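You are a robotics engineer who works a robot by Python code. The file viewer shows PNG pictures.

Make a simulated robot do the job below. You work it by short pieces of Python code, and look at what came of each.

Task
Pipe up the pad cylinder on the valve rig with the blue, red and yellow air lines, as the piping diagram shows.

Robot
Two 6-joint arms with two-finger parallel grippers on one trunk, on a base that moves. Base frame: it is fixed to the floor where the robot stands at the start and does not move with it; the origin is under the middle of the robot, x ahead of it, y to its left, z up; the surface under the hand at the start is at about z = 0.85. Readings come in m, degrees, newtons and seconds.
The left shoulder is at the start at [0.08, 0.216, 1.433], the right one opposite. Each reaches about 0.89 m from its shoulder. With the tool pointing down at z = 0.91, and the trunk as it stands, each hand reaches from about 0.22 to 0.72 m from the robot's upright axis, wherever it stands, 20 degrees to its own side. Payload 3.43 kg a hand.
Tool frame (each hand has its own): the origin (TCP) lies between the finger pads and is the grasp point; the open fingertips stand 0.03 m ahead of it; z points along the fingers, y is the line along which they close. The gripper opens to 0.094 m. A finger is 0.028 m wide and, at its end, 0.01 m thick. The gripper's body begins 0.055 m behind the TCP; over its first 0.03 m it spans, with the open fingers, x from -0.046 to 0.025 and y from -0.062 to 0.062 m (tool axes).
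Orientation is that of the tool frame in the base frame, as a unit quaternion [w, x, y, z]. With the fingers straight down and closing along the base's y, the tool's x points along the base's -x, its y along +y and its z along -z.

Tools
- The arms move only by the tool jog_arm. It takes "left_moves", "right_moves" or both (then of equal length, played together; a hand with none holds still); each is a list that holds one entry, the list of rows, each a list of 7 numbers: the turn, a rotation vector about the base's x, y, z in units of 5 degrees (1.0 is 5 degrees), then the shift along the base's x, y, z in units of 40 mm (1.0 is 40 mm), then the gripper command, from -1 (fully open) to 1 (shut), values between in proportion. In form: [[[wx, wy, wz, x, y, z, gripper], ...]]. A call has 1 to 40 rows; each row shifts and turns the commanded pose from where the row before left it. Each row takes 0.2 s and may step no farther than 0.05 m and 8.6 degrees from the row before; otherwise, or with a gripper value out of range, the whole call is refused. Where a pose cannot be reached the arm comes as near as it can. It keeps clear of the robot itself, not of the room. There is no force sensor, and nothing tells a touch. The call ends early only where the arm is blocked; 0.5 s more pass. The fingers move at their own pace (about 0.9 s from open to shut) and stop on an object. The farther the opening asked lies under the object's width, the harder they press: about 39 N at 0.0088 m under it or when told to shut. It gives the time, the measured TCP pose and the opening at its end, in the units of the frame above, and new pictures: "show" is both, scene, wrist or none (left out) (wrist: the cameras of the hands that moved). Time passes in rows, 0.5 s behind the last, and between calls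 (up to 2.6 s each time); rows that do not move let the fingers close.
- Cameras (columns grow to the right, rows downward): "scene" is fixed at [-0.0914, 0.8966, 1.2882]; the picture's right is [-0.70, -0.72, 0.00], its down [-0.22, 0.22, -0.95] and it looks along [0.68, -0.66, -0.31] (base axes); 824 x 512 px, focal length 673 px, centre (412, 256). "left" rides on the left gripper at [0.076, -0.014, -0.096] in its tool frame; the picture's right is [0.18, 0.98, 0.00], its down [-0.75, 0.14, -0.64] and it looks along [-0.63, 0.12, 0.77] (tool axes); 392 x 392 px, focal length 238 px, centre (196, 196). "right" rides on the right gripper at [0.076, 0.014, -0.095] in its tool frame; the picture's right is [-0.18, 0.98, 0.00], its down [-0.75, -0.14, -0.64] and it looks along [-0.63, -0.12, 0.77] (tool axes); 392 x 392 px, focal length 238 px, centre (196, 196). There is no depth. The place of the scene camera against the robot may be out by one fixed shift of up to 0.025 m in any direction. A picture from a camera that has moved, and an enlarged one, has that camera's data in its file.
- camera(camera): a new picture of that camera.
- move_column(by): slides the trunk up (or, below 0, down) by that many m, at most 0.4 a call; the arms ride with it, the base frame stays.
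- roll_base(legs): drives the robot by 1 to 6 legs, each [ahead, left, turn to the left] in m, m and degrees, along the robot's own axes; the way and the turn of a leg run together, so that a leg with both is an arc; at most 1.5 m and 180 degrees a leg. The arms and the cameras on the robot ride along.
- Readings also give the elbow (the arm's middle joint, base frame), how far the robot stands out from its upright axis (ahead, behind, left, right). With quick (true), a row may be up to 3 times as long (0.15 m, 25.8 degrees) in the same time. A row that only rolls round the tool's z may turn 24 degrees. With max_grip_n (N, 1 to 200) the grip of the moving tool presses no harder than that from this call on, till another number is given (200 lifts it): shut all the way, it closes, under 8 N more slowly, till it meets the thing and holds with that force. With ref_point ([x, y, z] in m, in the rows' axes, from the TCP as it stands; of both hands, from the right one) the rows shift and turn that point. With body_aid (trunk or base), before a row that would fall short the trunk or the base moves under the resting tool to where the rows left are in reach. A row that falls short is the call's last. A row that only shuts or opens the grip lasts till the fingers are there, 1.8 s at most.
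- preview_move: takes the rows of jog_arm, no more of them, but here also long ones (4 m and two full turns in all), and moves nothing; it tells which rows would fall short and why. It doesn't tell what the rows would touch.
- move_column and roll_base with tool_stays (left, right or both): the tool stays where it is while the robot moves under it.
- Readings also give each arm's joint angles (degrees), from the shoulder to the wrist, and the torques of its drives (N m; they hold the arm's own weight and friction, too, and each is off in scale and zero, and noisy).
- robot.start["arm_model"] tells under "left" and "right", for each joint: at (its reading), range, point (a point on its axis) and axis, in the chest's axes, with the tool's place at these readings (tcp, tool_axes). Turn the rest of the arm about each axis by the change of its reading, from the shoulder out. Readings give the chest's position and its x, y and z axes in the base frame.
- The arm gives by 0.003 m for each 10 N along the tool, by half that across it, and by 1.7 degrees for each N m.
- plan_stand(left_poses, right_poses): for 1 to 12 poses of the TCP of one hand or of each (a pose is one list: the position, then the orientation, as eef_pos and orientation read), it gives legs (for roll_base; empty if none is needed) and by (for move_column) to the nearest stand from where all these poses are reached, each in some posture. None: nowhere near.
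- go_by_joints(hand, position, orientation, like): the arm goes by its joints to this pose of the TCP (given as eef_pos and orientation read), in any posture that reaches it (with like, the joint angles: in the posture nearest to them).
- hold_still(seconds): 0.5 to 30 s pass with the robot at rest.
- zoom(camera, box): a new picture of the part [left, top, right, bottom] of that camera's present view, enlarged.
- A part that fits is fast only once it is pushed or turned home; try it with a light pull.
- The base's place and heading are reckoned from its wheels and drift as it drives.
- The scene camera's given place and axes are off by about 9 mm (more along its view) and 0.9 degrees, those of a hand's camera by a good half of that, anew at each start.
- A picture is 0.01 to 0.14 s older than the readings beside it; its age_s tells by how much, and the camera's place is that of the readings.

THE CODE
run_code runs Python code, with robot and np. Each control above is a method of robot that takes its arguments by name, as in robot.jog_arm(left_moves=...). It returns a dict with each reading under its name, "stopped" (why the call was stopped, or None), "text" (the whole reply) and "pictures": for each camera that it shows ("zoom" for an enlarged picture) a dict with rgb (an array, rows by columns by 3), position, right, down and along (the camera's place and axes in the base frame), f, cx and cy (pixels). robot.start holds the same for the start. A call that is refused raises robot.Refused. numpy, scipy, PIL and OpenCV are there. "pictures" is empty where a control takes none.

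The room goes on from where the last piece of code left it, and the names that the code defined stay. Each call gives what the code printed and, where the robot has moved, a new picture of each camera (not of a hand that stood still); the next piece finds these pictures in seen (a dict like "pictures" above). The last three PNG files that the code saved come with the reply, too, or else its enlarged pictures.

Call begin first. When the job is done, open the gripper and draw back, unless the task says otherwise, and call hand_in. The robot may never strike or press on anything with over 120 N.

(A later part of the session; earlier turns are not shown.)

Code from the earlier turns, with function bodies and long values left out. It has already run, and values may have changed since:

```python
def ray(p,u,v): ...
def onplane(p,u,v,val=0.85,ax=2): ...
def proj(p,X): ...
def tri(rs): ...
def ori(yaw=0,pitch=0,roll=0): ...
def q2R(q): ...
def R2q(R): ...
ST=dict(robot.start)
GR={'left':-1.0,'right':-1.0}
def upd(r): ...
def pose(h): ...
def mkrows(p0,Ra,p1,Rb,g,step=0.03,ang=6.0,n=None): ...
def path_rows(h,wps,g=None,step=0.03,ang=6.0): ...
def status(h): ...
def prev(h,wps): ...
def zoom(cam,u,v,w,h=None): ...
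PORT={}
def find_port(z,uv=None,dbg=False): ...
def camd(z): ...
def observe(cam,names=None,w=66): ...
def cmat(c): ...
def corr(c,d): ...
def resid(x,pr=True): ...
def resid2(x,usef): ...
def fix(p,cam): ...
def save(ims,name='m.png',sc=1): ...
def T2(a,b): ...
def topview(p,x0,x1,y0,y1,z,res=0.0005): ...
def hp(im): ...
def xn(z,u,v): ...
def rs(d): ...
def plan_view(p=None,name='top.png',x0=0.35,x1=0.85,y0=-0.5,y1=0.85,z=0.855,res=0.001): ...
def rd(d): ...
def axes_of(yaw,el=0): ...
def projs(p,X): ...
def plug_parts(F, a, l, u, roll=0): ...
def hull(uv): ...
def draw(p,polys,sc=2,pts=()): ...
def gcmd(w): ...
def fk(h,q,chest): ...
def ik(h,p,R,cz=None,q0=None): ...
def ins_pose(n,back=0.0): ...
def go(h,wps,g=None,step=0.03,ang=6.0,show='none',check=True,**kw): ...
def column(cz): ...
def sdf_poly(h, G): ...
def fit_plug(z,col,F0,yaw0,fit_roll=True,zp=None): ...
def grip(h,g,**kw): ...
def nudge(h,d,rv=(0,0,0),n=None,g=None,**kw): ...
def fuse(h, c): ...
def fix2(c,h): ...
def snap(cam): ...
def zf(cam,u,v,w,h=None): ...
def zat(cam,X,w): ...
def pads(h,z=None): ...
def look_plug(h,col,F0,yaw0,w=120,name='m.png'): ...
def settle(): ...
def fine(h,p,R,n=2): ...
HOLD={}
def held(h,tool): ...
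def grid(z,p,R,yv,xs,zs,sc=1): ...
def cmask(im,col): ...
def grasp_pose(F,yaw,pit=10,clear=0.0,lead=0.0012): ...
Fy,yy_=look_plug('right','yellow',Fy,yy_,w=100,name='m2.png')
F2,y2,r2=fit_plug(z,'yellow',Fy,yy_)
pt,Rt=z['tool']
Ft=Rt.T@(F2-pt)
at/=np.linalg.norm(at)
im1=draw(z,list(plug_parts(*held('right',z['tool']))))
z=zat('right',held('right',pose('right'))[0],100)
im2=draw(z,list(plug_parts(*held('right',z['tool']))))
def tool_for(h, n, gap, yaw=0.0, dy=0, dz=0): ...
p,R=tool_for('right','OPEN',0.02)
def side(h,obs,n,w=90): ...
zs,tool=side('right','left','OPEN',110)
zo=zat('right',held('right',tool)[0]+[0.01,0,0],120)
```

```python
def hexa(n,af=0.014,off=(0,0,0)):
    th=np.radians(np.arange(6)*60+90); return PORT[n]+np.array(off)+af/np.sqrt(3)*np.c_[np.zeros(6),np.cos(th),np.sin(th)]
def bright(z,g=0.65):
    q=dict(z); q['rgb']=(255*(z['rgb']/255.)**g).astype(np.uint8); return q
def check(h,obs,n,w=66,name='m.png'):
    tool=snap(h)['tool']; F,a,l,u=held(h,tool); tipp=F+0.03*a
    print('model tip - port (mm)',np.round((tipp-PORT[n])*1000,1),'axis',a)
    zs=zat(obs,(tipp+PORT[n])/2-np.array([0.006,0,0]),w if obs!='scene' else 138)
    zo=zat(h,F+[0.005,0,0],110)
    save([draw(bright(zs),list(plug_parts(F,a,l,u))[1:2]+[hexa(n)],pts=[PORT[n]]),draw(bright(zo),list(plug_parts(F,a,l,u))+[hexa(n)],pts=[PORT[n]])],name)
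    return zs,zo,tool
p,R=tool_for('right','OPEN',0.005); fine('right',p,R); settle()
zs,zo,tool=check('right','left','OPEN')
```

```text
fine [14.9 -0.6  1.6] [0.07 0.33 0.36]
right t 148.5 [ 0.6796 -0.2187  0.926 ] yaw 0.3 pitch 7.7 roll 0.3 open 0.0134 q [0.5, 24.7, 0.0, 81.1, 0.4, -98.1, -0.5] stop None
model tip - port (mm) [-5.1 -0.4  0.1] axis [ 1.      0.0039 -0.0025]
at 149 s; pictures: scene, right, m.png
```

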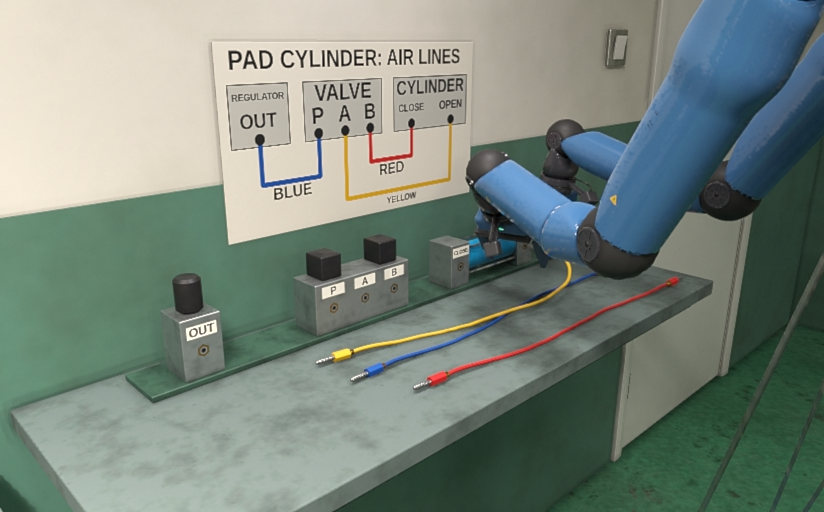

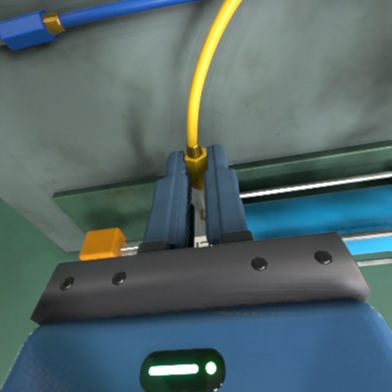

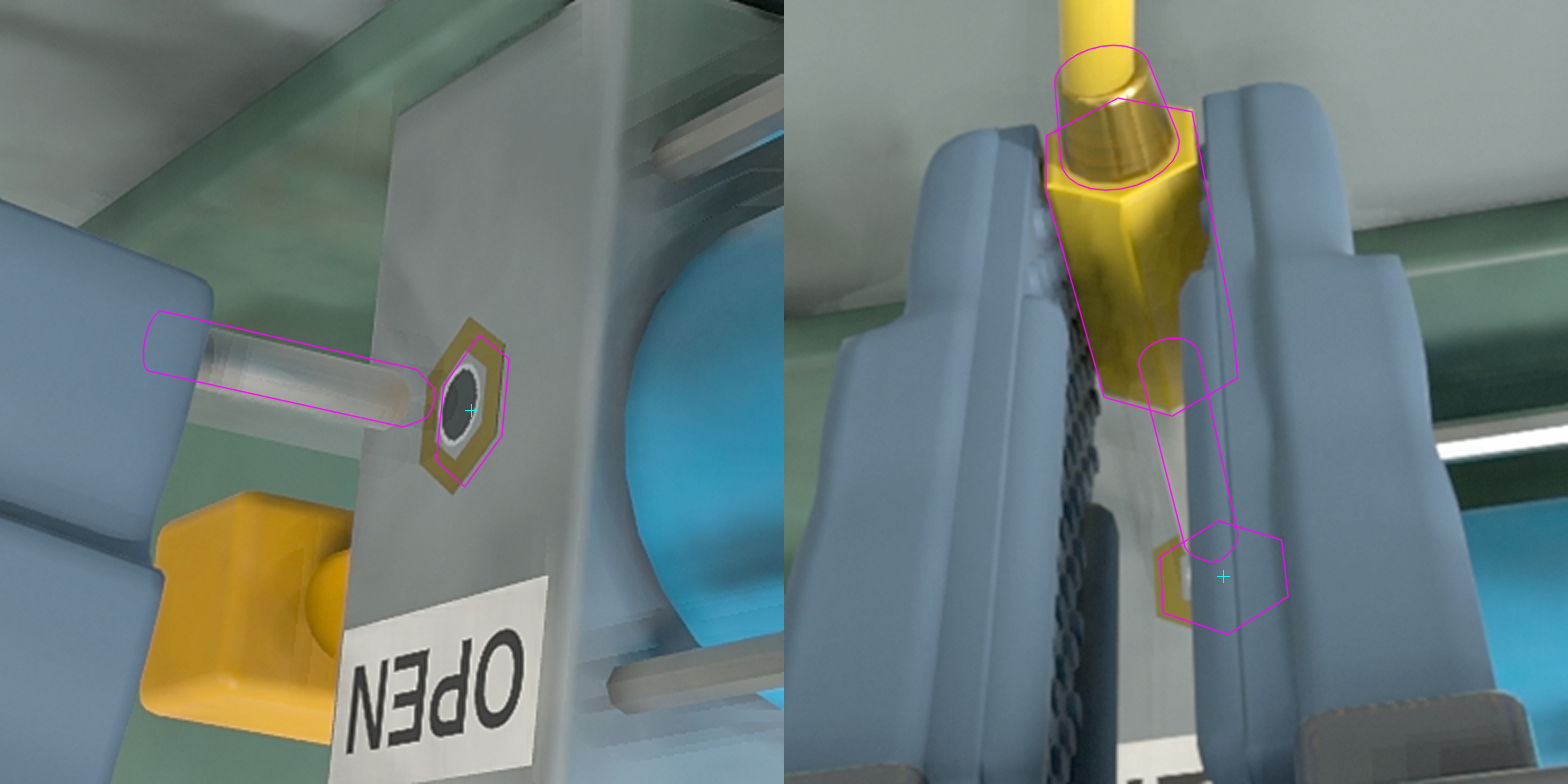

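```python
def hexa(n,af=0.0163,off=(0,0,0)):
    th=np.radians(np.arange(6)*60+90); return PORT[n]+np.array(off)+af/np.sqrt(3)*np.c_[np.zeros(6),np.cos(th),np.sin(th)]
nudge('right',[0.002,0.0006,-0.0008],n=2); settle()
zs,zo,tool=check('right','left','OPEN')
print(ST['right_joint torques'])
```

```text
right t 149.7 [ 0.6829 -0.2172  0.9244] yaw 0.3 pitch 7.8 roll 0.3 open 0.0134 q [0.3, 25.1, 0.0, 80.5, 0.3, -97.8, -0.3] stop None
model tip - port (mm) [-2.7  1.4 -0.9] axis [ 1.      0.0032 -0.0021]
[0.3, 21.35, 0.29, 6.98, 0.03, 0.23, -0.04]
at 150 s; pictures: scene, m.png
```

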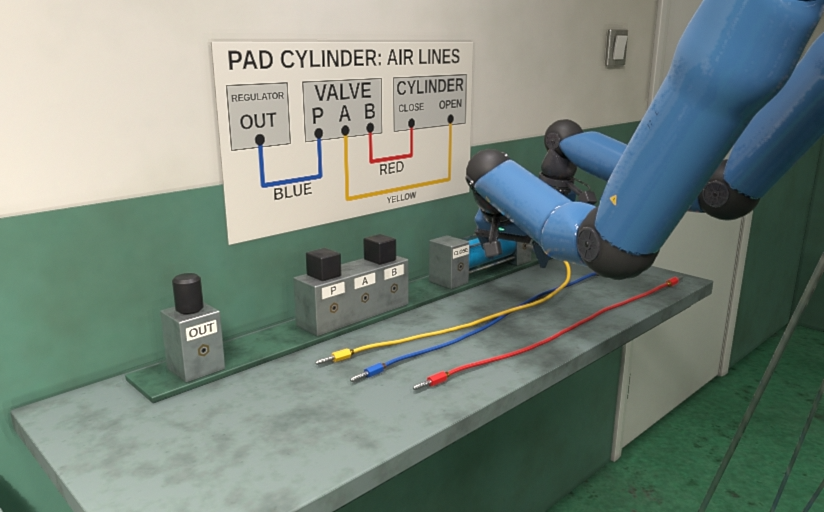

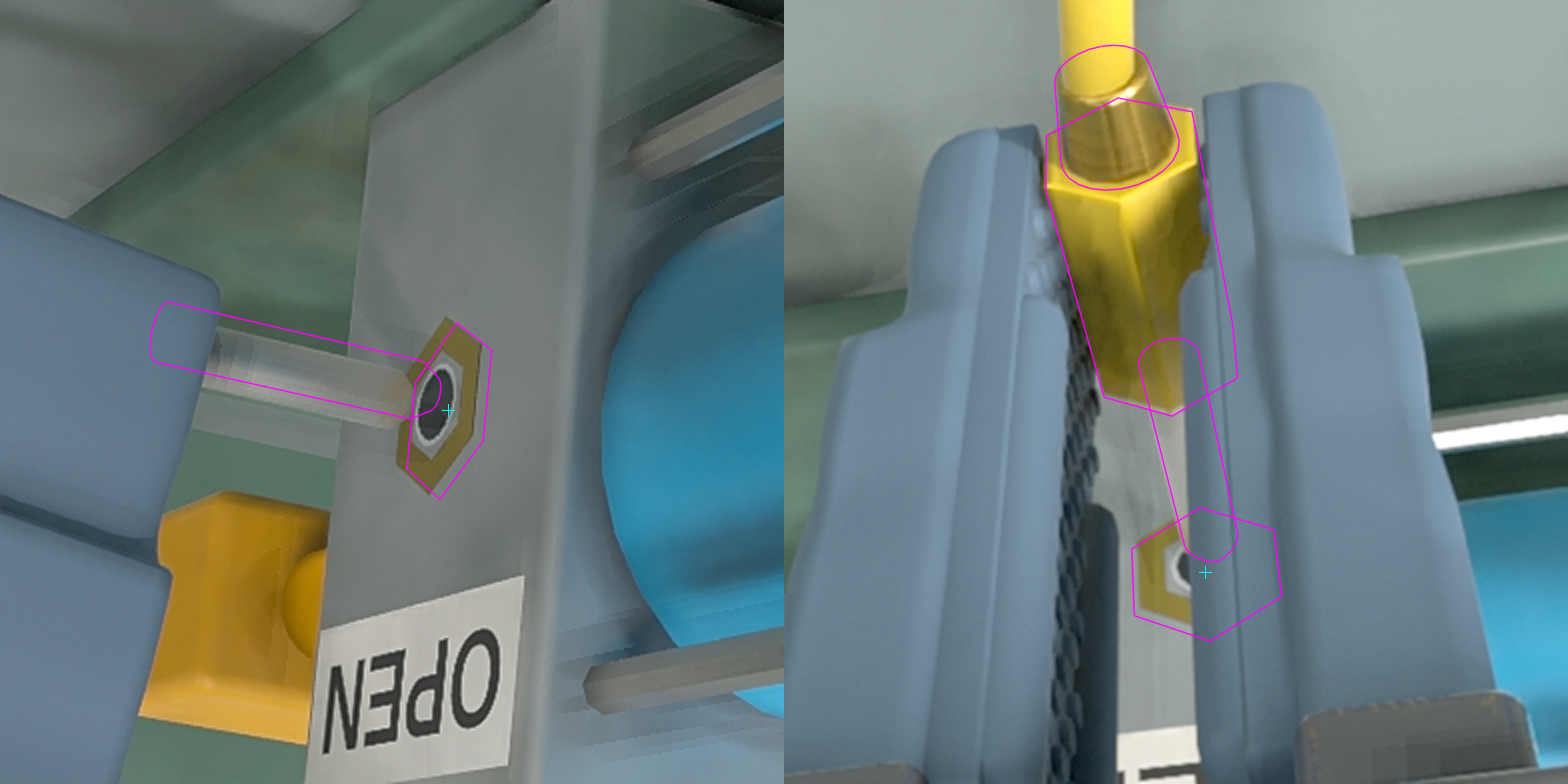

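```python
nudge('right',[0.008,-0.0005,0.0],n=5); settle()
zs,zo,tool=check('right','left','OPEN')
print(ST['right_joint torques'])
```

```text
right t 151.5 [ 0.6889 -0.2189  0.926 ] yaw 0.3 pitch 7.7 roll 0.3 open 0.0134 q [0.5, 26.3, 0.0, 78.5, 0.4, -97.1, -0.5] stop None
model tip - port (mm) [ 4.6 -0.5  0.1] axis [ 1.      0.0028 -0.0038]
[0.54, 22.71, 1.13, 6.98, 0.02, 0.16, -0.08]
at 152 s; pictures: scene, right, m.png
```

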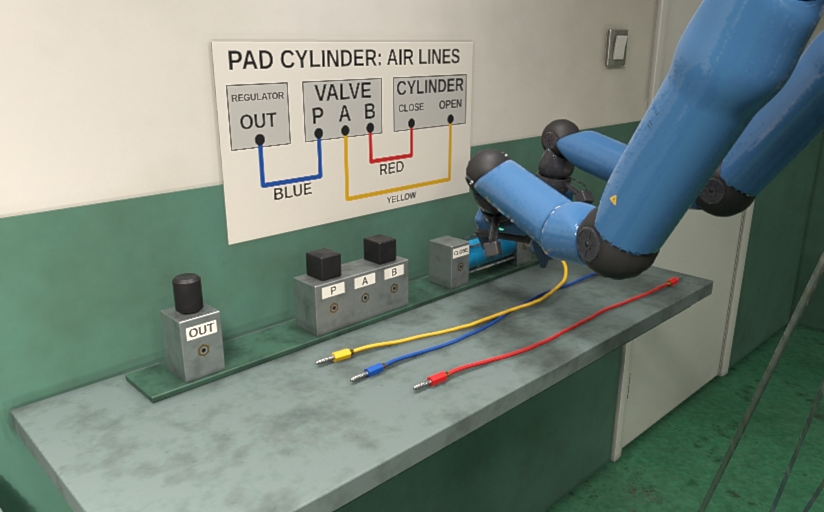

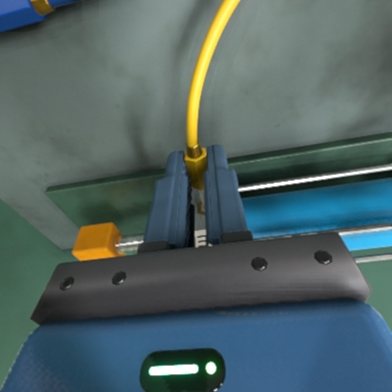

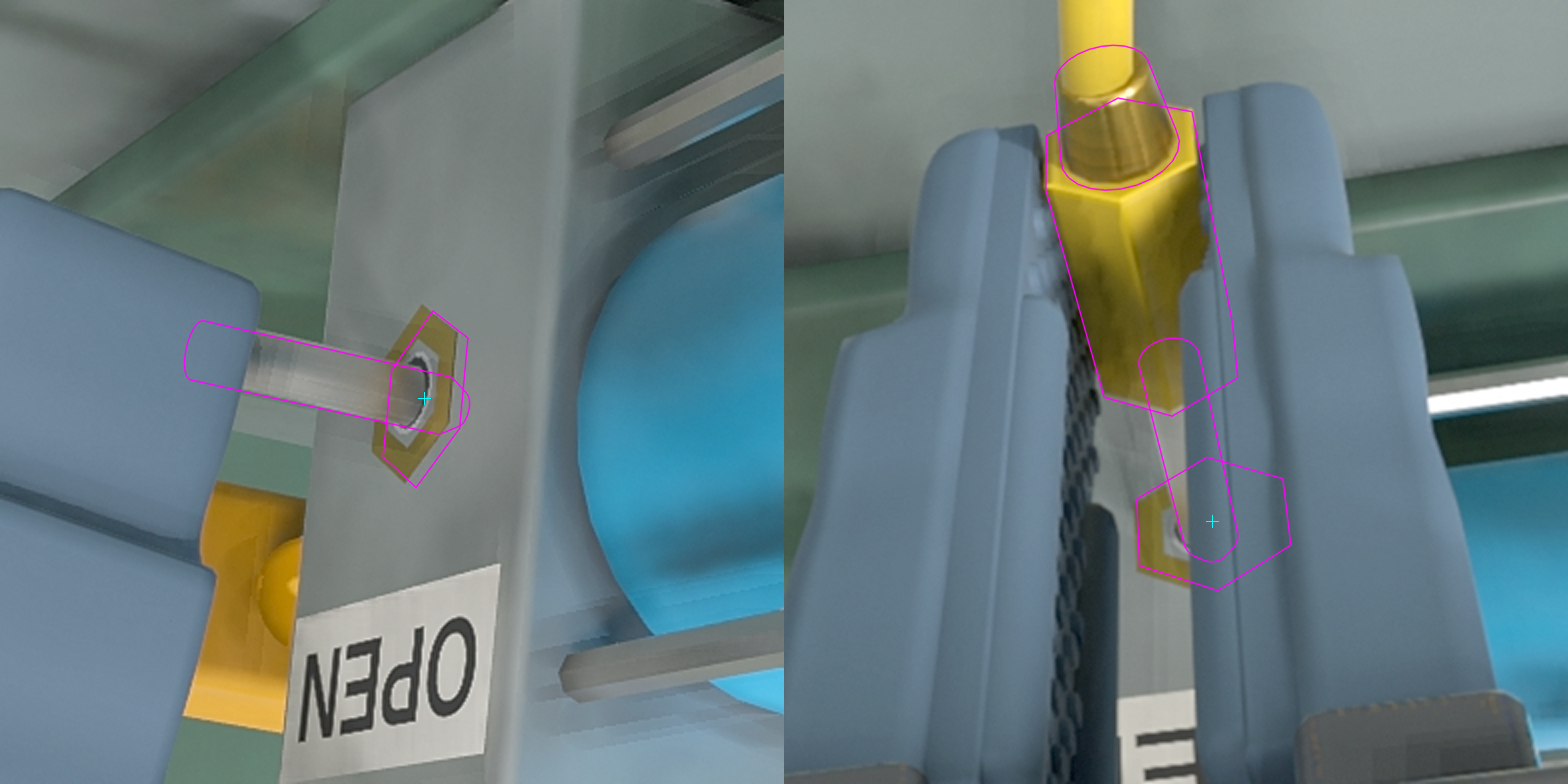

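```python
def depth(h,n):
    tool=snap(h)['tool']; F,a,l,u=held(h,tool); return (F+0.03*a-PORT[n])*1000
T0=0.2
for i in range(5):
    nudge('right',[0.004,0,-0.0001],n=3); tq=ST['right_joint torques']; print('  depth',np.round(depth('right','OPEN'),1),'tq',tq)
    if abs(tq[5]-T0)>1.5: break
zs,zo,tool=check('right','left','OPEN')
```

```text
right t 153.0 [ 0.6938 -0.2179  0.9257] yaw 0.3 pitch 7.7 roll 0.3 open 0.0134 q [0.5, 26.9, 0.0, 77.4, 0.5, -96.8, -0.7] stop None
  depth [ 8.1  0.2 -0.4] tq [1.08, 25.68, 0.45, 7.51, -0.38, 0.54, 0.1]
right t 153.8 [ 0.6958 -0.2175  0.9251] yaw 0.4 pitch 7.6 roll 0.3 open 0.0134 q [0.5, 27.7, 0.0, 76.1, 0.5, -96.4, -0.7] stop None
  depth [11.6  0.8 -1. ] tq [1.6, 26.26, -0.17, 7.45, -0.24, 0.69, 0.12]
right t 154.8 [ 0.7008 -0.2179  0.9257] yaw 0.3 pitch 7.3 roll -0.0 open 0.0134 q [0.4, 28.5, 0.0, 75.0, 0.1, -96.0, -0.7] stop None
  depth [15.8 -0.1 -0.4] tq [0.61, 25.69, 0.79, 8.26, -0.42, 0.92, 0.08]
right t 155.7 [ 0.7037 -0.2181  0.925 ] yaw 0.2 pitch 7.5 roll -0.0 open 0.0134 q [0.3, 29.0, 0.0, 74.0, 0.1, -95.6, -0.6] stop None
  depth [18.3  0.3 -0.8] tq [0.33, 25.07, 0.1, 7.2, -0.34, 0.96, -0.05]
right t 156.5 [ 0.7058 -0.2183  0.9256] yaw 0.2 pitch 7.2 roll -0.0 open 0.0134 q [0.3, 29.6, 0.0, 72.9, 0.1, -95.4, -0.5] stop None
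  depth [20.7  0.1 -0.7] tq [0.92, 28.84, 0.8, 7.9, -0.28, 1.79, 0.04]
model tip - port (mm) [20.7  0.1 -0.7] axis [ 0.9999  0.0039 -0.0116]
at 157 s; pictures: scene, right, m.png
```

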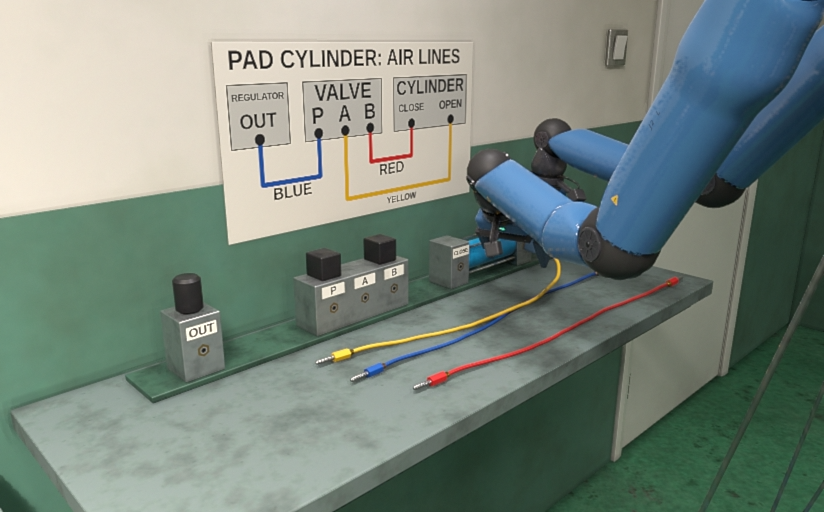

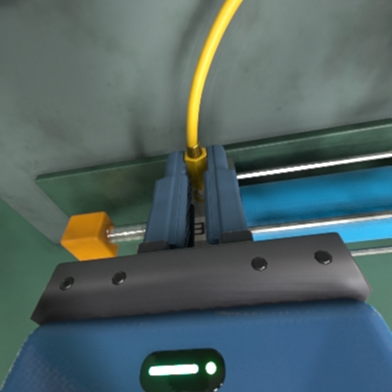

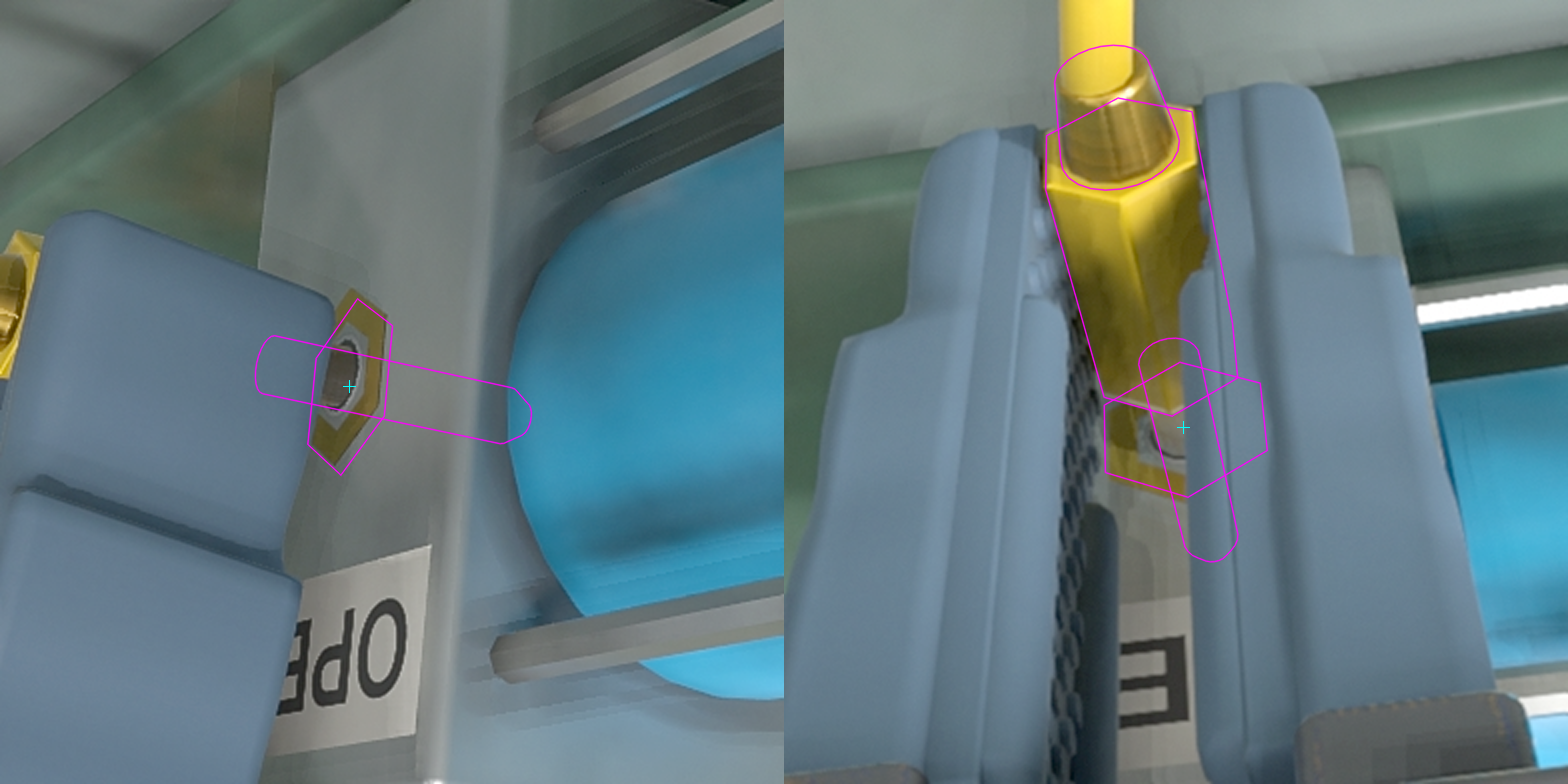

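```python
for i in range(7):
    nudge('right',[0.002,0,0],n=2); tq=ST['right_joint torques']; print('  depth',np.round(depth('right','OPEN'),1),'tq',tq,'F~',round((tq[5]-T0)/0.23,1))
    if abs(tq[5]-T0)>5: break
zs,zo,tool=check('right','left','OPEN')
```

```text
right t 157.1 [ 0.7065 -0.2187  0.9247] yaw 0.3 pitch 6.9 roll -0.0 open 0.0134 q [0.3, 30.0, 0.0, 72.3, 0.1, -95.5, -0.5] stop None
  depth [21.1 -0.  -1.3] tq [0.52, 32.3, 0.42, 8.61, -0.17, 2.27, -0.01] F~ 9.0
right t 158.0 [ 0.709  -0.2175  0.9257] yaw 0.3 pitch 7.0 roll -0.0 open 0.0134 q [0.3, 30.5, 0.0, 71.6, 0.1, -95.1, -0.5] stop None
  depth [24.6  0.2 -0.6] tq [0.3, 29.95, 0.49, 8.74, -0.16, 2.06, 0.02] F~ 8.1
right t 158.6 [ 0.7103 -0.2182  0.9247] yaw 0.3 pitch 7.0 roll -0.0 open 0.0134 q [0.3, 30.9, 0.0, 70.9, 0.1, -94.8, -0.5] stop None
  depth [25.9  0.2 -0.7] tq [0.38, 30.57, 0.93, 9.48, -0.23, 2.1, 0.0] F~ 8.3
right t 159.1 [ 0.7122 -0.2176  0.9251] yaw 0.3 pitch 7.0 roll -0.0 open 0.0134 q [0.3, 31.0, 0.0, 70.6, 0.1, -94.7, -0.6] stop None
  depth [27.6 -0.  -1. ] tq [0.7, 30.41, 0.85, 8.56, -0.37, 2.03, 0.0] F~ 8.0
right t 159.7 [ 0.7144 -0.2186  0.9254] yaw 0.4 pitch 7.1 roll 0.1 open 0.0134 q [0.3, 31.4, 0.0, 69.9, 0.1, -94.3, -0.6] stop None
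  depth [29.2 -0.4 -1. ] tq [1.04, 30.99, 0.72, 7.85, -0.49, 2.13, 0.06] F~ 8.4
right t 160.1 [ 0.7144 -0.2186  0.9255] yaw 0.4 pitch 7.0 roll 0.1 open 0.0134 q [0.4, 31.6, 0.0, 69.4, 0.2, -94.2, -0.6] stop None
  depth [29.2 -0.4 -1. ] tq [2.09, 32.46, 0.51, 8.8, -0.4, 2.46, -0.06] F~ 9.8
right t 160.6 [ 0.7145 -0.2186  0.9255] yaw 0.1 pitch 6.8 roll 0.1 open 0.0134 q [0.4, 31.9, 0.0, 69.0, 0.2, -94.3, -0.5] stop None
  depth [29.6 -0.3 -1. ] tq [0.95, 34.83, 0.67, 10.84, -0.41, 3.15, 0.0] F~ 12.8
model tip - port (mm) [29.6 -0.3 -1. ] axis [ 0.9998  0.0032 -0.0194]
at 161 s; pictures: scene, right, m.png
```

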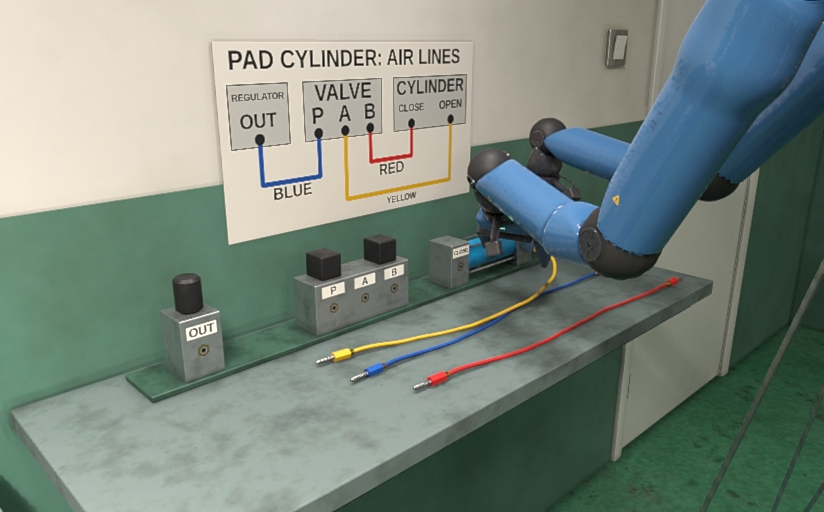

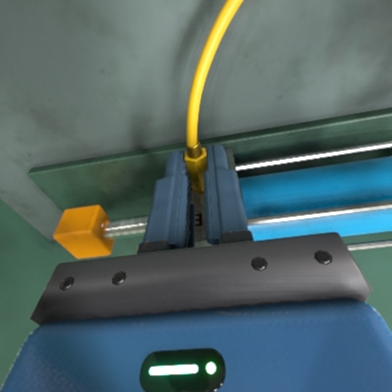

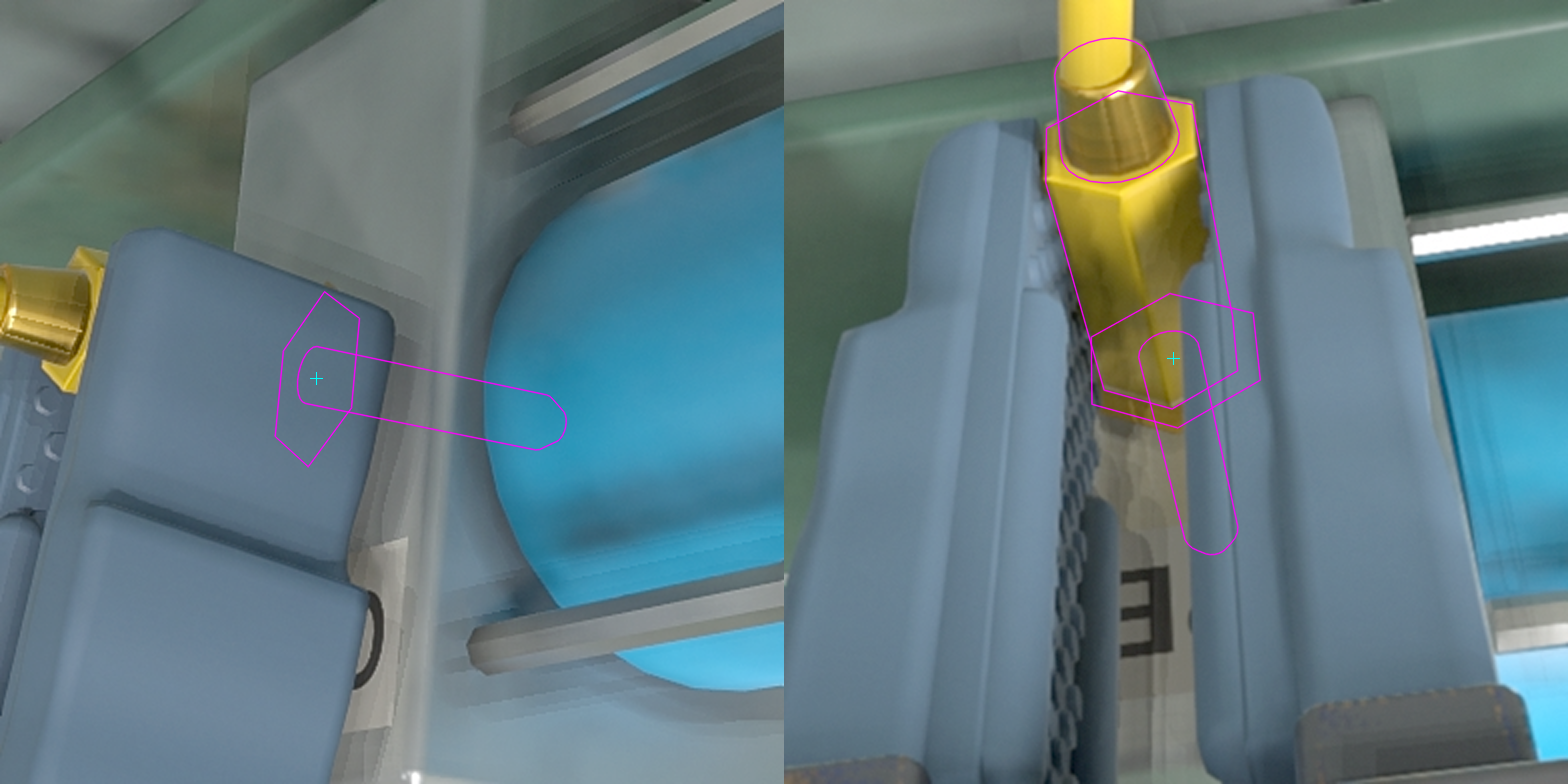

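```python
def st(h,n,d,nn=2):
    r=upd(robot.jog_arm(**{h+'_moves':[[[0,0,0,*map(float,np.array(d)/nn/0.04),float(GR[h])]]*nn]})); tq=ST[h+'_joint torques']; dd=depth(h,n)
    print('  step',np.round(np.array(d)*1000,1),'depth',np.round(dd,1),'tq',tq[1],tq[4],tq[5],'F~',round((tq[5]-T0)/0.23,1),'open',ST[h+'_opening'],r['stopped']); return dd,(tq[5]-T0)/0.23
for i in range(2): st('right','OPEN',[0.002,0,0])
st('right','OPEN',[-0.008,0,0],4)
for i in range(7):
    dd,Fz=st('right','OPEN',[-0.002,0,0])
    if Fz<-9 or dd[0]<26.5: break
zs,zo,tool=check('right','left','OPEN')
```

```text
step [2. 0. 0.] depth [29.6 -0.3 -1.2] tq 38.05 -0.64 4.02 F~ 16.6 open 0.0134 None
  step [2. 0. 0.] depth [29.1  0.7 -1.5] tq 40.3 -0.5 4.84 F~ 20.2 open 0.0134 None
  step [-8.  0.  0.] depth [29.2 -0.1 -0.8] tq 30.67 -0.43 2.41 F~ 9.6 open 0.0134 None
  step [-2.  0.  0.] depth [29.2 -0.2 -0.5] tq 28.11 -0.48 1.68 F~ 6.4 open 0.0134 None
  step [-2.  0.  0.] depth [28.8 -0.1 -0.9] tq 26.7 -0.43 0.6 F~ 1.7 open 0.0134 None
  step [-2.  0.  0.] depth [29.2 -0.2 -1. ] tq 24.87 -0.8 0.01 F~ -0.8 open 0.0134 None
  step [-2.  0.  0.] depth [29.4  0.2 -0.2] tq 22.23 -0.51 -0.85 F~ -4.6 open 0.0134 None
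  step [-2.  0.  0.] depth [28.9  1.  -0.6] tq 19.69 -0.52 -1.27 F~ -6.4 open 0.0134 None
  step [-2.  0.  0.] depth [27.6 -0.  -0.8] tq 18.69 -0.41 -1.49 F~ -7.3 open 0.0134 None
  step [-2.  0.  0.] depth [25.7 -0.1 -0.6] tq 18.79 -0.39 -1.62 F~ -7.9 open 0.0134 None
model tip - port (mm) [25.7 -0.1 -0.6] axis [1.     0.0063 0.0053]
at 168 s; pictures: scene, right, left, m.png
```

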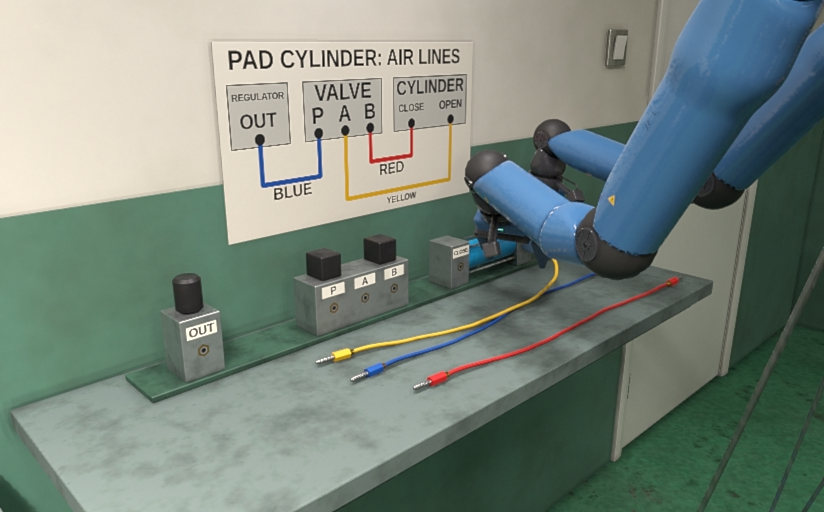

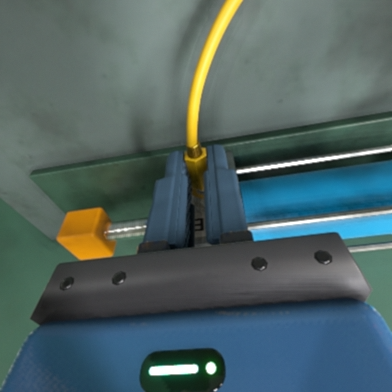

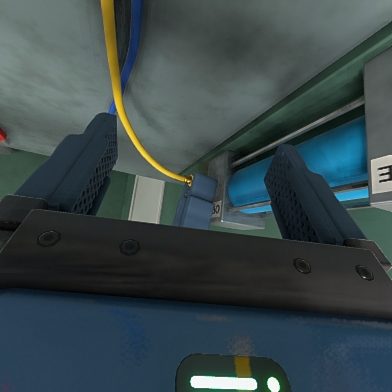

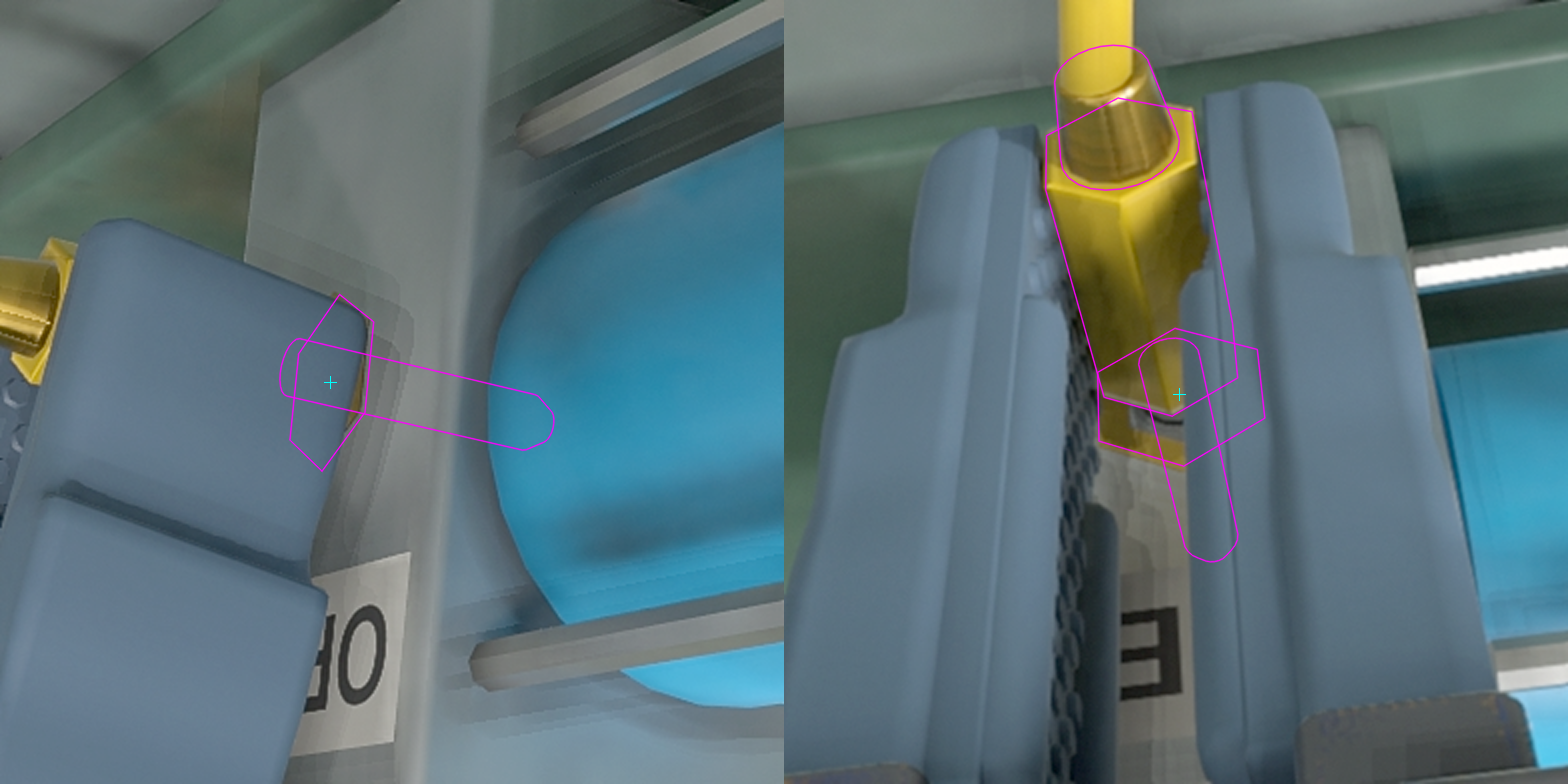

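```python
st('right','OPEN',[0.0053,0,0],3)
grip('right',gcmd(0.026)); print(ST['right_joint torques'])
zs0=zat('left',PORT['OPEN']-[0.015,0,0],66)
nudge('right',[-0.005,0,-0.004],n=3); settle(); print(ST['right_joint torques'])
zs1=zat('left',PORT['OPEN']-[0.015,0,0],66)
grip('right',1.0); print(ST['right_joint torques'])
zs2=zat('left',PORT['OPEN']-[0.015,0,0],66)
zo=zat('right',PORT['OPEN']-[0.01,0,0],100)
save([bright(zs0)['rgb'],bright(zs1)['rgb'],bright(zs2)['rgb'],bright(zo)['rgb']],'m.png')
```

```text
step [5.3 0.  0. ] depth [24.8 -0.1 -1.2] tq 26.33 -0.37 0.49 F~ 1.3 open 0.0134 None
right t 169.2 [ 0.7118 -0.2198  0.9269] yaw 0.4 pitch 7.5 roll 0.1 open 0.0264 q [0.4, 30.3, 0.0, 72.1, 0.2, -94.8, -0.7] stop None
[0.53, 22.77, 0.4, 6.76, -0.08, 0.03, -0.01]
right t 170.4 [ 0.7056 -0.22    0.9216] yaw 0.2 pitch 7.5 roll 0.1 open 0.0264 q [0.4, 29.1, 0.0, 73.2, 0.2, -94.8, -0.7] stop None
[0.24, 23.4, 0.75, 6.94, 0.02, 0.12, 0.01]
right t 171.9 [ 0.7058 -0.2196  0.9214] yaw 0.2 pitch 7.5 roll 0.1 open 0.0132 q [0.4, 29.2, 0.0, 73.0, 0.2, -94.8, -0.7] stop None
[1.21, 23.96, 0.12, 7.48, -0.24, 0.27, -0.02]
at 172 s; pictures: scene, right, m.png
```

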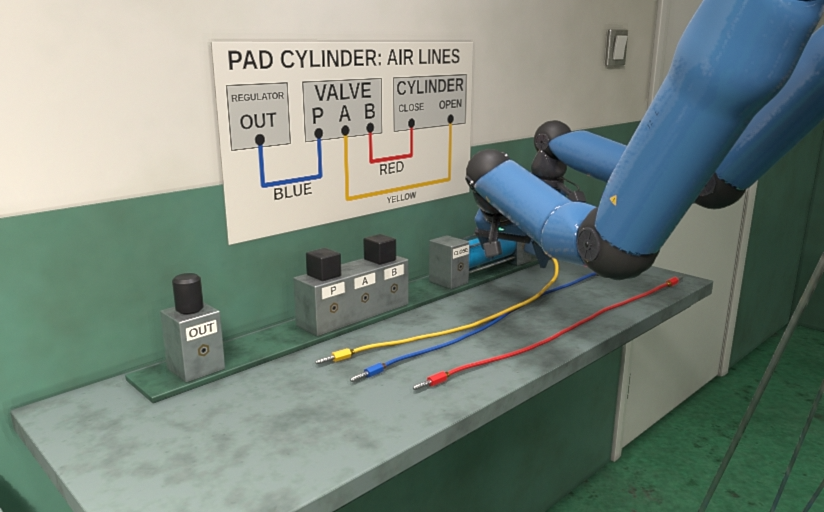

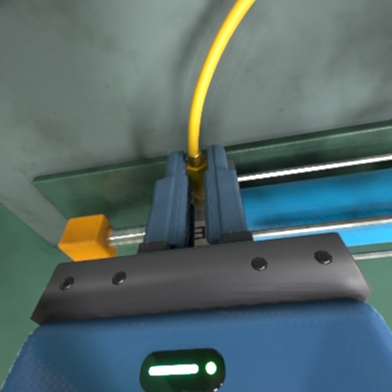

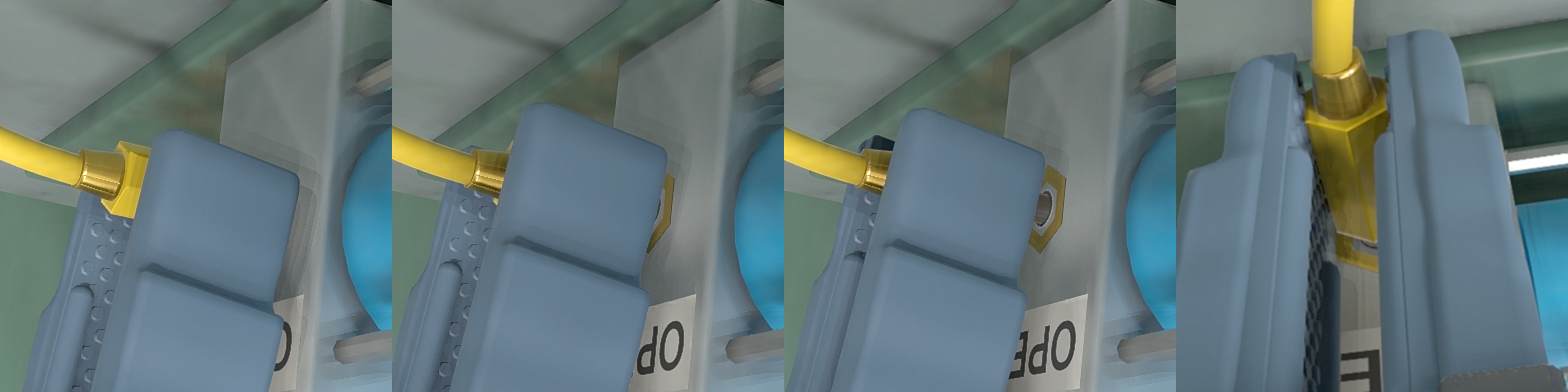

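```python
def rehold(h,n,dep):
    pt,Rt=snap(h)['tool']; F=PORT[n]+np.array([dep/1000-0.03,0,-0.0005]); at=Rt.T@np.array([1.,0,0]); at[1]=0; HOLD[h]=(Rt.T@(F-pt),at/np.linalg.norm(at)); print(HOLD[h])
rehold('right','OPEN',25.3)
IM=[]
for i in range(12):
    dd,Fz=st('right','OPEN',[0.0025,0,0])
    if Fz>26: break
za=zat('left',PORT['OPEN']-[0.015,0,0],66); zb=zat('right',PORT['OPEN']-[0.01,0,0],100)
save([bright(za)['rgb'],bright(zb)['rgb']],'m.png',2)
```

```text
(array([-0.0193,  0.    ,  0.0237]), array([-0.9915,  0.    ,  0.13  ]))
  step [2.5 0.  0. ] depth [25.1  0.6 -0.5] tq 25.9 -0.24 0.57 F~ 1.6 open 0.0132 None
  step [2.5 0.  0. ] depth [25.7 -0.  -0.9] tq 28.29 -0.12 1.59 F~ 6.0 open 0.0132 None
  step [2.5 0.  0. ] depth [27.3  0.4  0.4] tq 28.86 -0.36 1.96 F~ 7.7 open 0.0132 None
  step [2.5 0.  0. ] depth [29.9  0.4 -0.8] tq 29.11 -0.2 1.99 F~ 7.8 open 0.0132 None
  step [2.5 0.  0. ] depth [31.6  0.9 -0.4] tq 29.89 -0.08 2.33 F~ 9.3 open 0.0132 None
  step [2.5 0.  0. ] depth [31.5  0.8 -0.4] tq 32.15 -0.11 2.53 F~ 10.1 open 0.0132 None
  step [2.5 0.  0. ] depth [31.6  0.6 -0.2] tq 37.52 -0.2 3.94 F~ 16.3 open 0.0132 None
  step [2.5 0.  0. ] depth [31.6  0.7 -0.2] tq 38.36 -0.28 4.5 F~ 18.7 open 0.0132 None
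  step [2.5 0.  0. ] depth [32.2  0.7 -1.1] tq 41.49 -0.31 5.61 F~ 23.5 open 0.0133 None
  step [2.5 0.  0. ] depth [31.3  1.1 -1.9] tq 44.25 -0.32 6.13 F~ 25.8 open 0.0133 None
  step [2.5 0.  0. ] depth [31.8  1.4 -2. ] tq 45.64 -0.3 6.86 F~ 29.0 open 0.0133 None
at 178 s; pictures: scene, right, left, m.png
```

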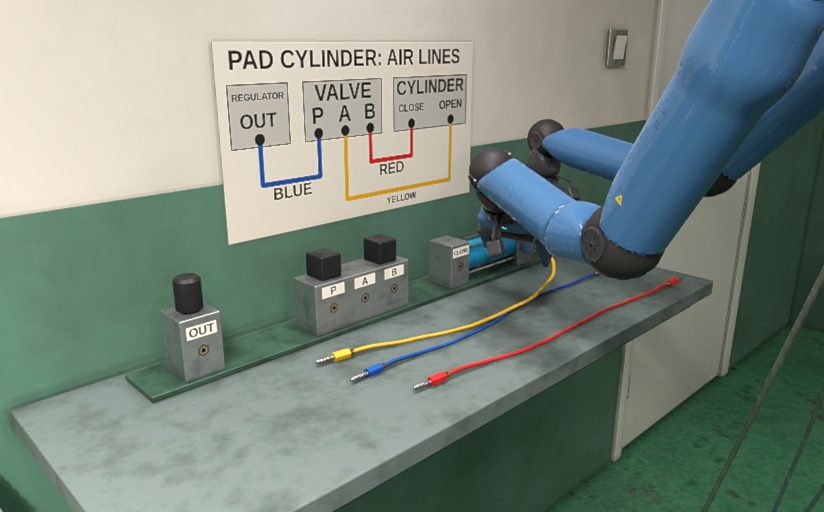

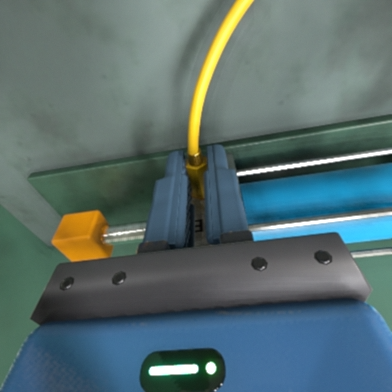

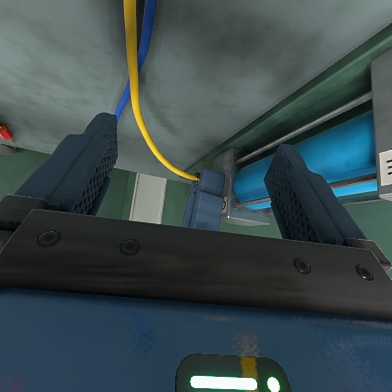

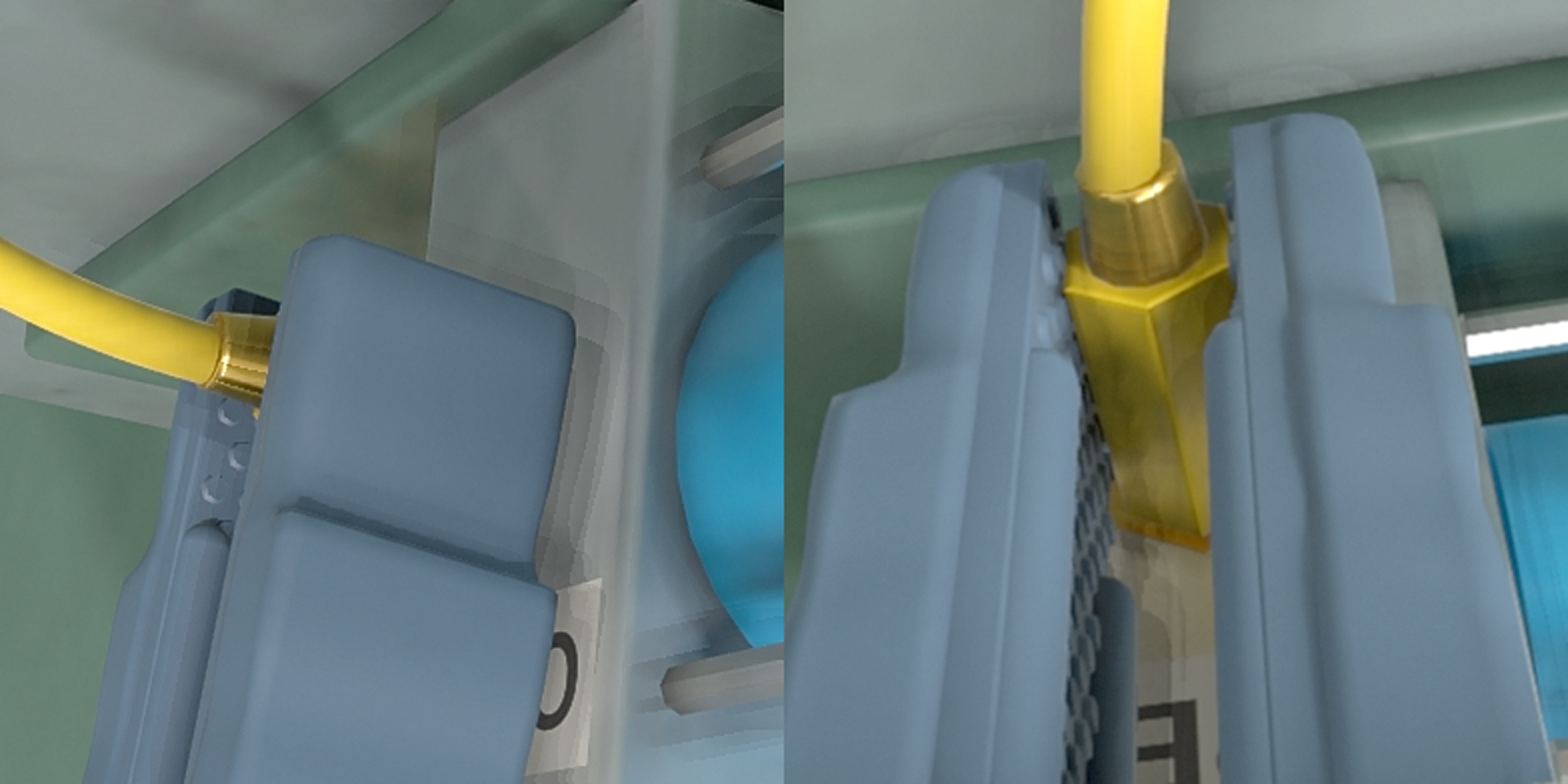

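```python
st('right','OPEN',[-0.018,0,0],6)
for i in range(8):
    dd,Fz=st('right','OPEN',[-0.002,0,0])
    if Fz<-10.5 or dd[0]<29: break
zb=zat('right',PORT['OPEN']-[0.01,0,0],100); save([bright(zb)['rgb']],'m.png',2)
```

```text
step [-18.   0.   0.] depth [31.7  0.7 -2.3] tq 26.68 -0.04 0.84 F~ 2.8 open 0.0132 None
  step [-2.  0.  0.] depth [32.   0.8 -2.2] tq 24.41 -0.41 0.17 F~ -0.1 open 0.0132 None
  step [-2.  0.  0.] depth [31.7  0.9 -2.3] tq 23.36 -0.28 -0.67 F~ -3.8 open 0.0132 None
  step [-2.  0.  0.] depth [31.7  0.8 -2.3] tq 21.31 -0.35 -1.08 F~ -5.6 open 0.0132 None
  step [-2.  0.  0.] depth [31.5  0.3 -1.5] tq 17.4 -0.23 -2.24 F~ -10.6 open 0.0132 None
at 182 s; pictures: scene, left, m.png
```

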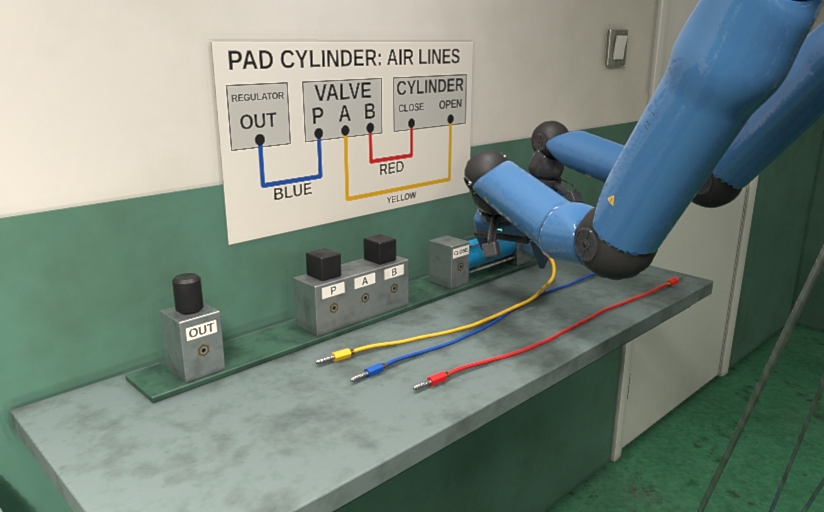

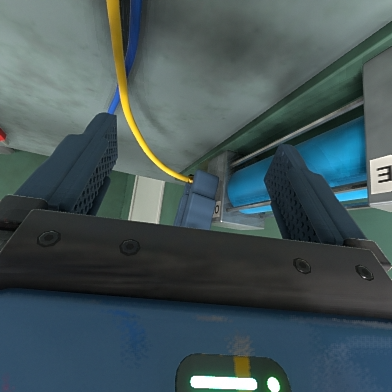

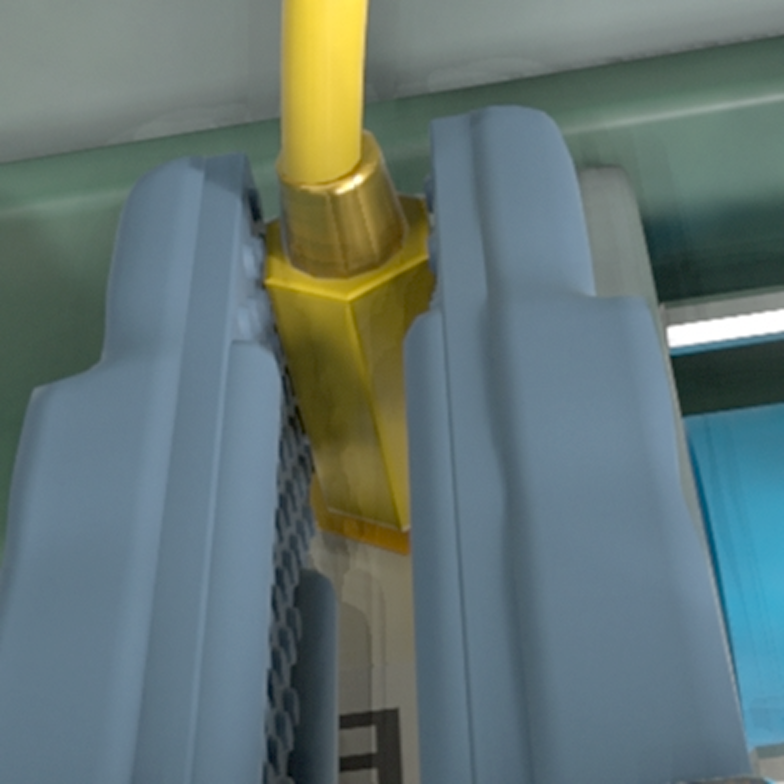

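```python
st('right','OPEN',[-0.002,0,0]); settle(); print(np.round(depth('right','OPEN'),1),ST['right_joint torques'])
zb1=zat('right',PORT['OPEN']-[0.01,0,0],100)
st('right','OPEN',[0.017,0,0],7)
zb2=zat('right',PORT['OPEN']-[0.01,0,0],100)
st('right','OPEN',[-0.008,0,0],4)
grip('right',gcmd(0.035))
nudge('right',[-0.008,0,0.045],n=5)
za=zat('left',PORT['OPEN']-[0.015,0,0],66)
save([bright(zb1)['rgb'],bright(zb2)['rgb'],bright(za)['rgb']],'m.png',1.35)
```

```text
step [-2.  0.  0.] depth [31.8  0.5 -1.2] tq 14.98 -0.26 -2.72 F~ -12.7 open 0.0132 None
[31.8  0.6 -1. ] [0.64, 15.19, 0.14, 5.49, -0.2, -2.69, -0.02]
  step [17.  0.  0.] depth [32.2  1.3 -1.7] tq 33.7 -0.41 2.86 F~ 11.6 open 0.0132 None
  step [-8.  0.  0.] depth [32.1  1.4 -1.4] tq 25.51 -0.44 0.67 F~ 2.0 open 0.0132 None
right t 187.1 [ 0.7126 -0.2191  0.9218] yaw 0.5 pitch 7.7 roll 0.1 open 0.0355 q [0.4, 30.3, 0.0, 71.2, 0.2, -93.8, -0.8] stop None
right t 188.5 [ 0.7053 -0.2171  0.9671] yaw 0.5 pitch 7.7 roll 0.1 open 0.0355 q [0.3, 30.2, 0.0, 79.5, 0.2, -102.0, -0.6] stop None
at 188 s; pictures: scene, right, m.png
```

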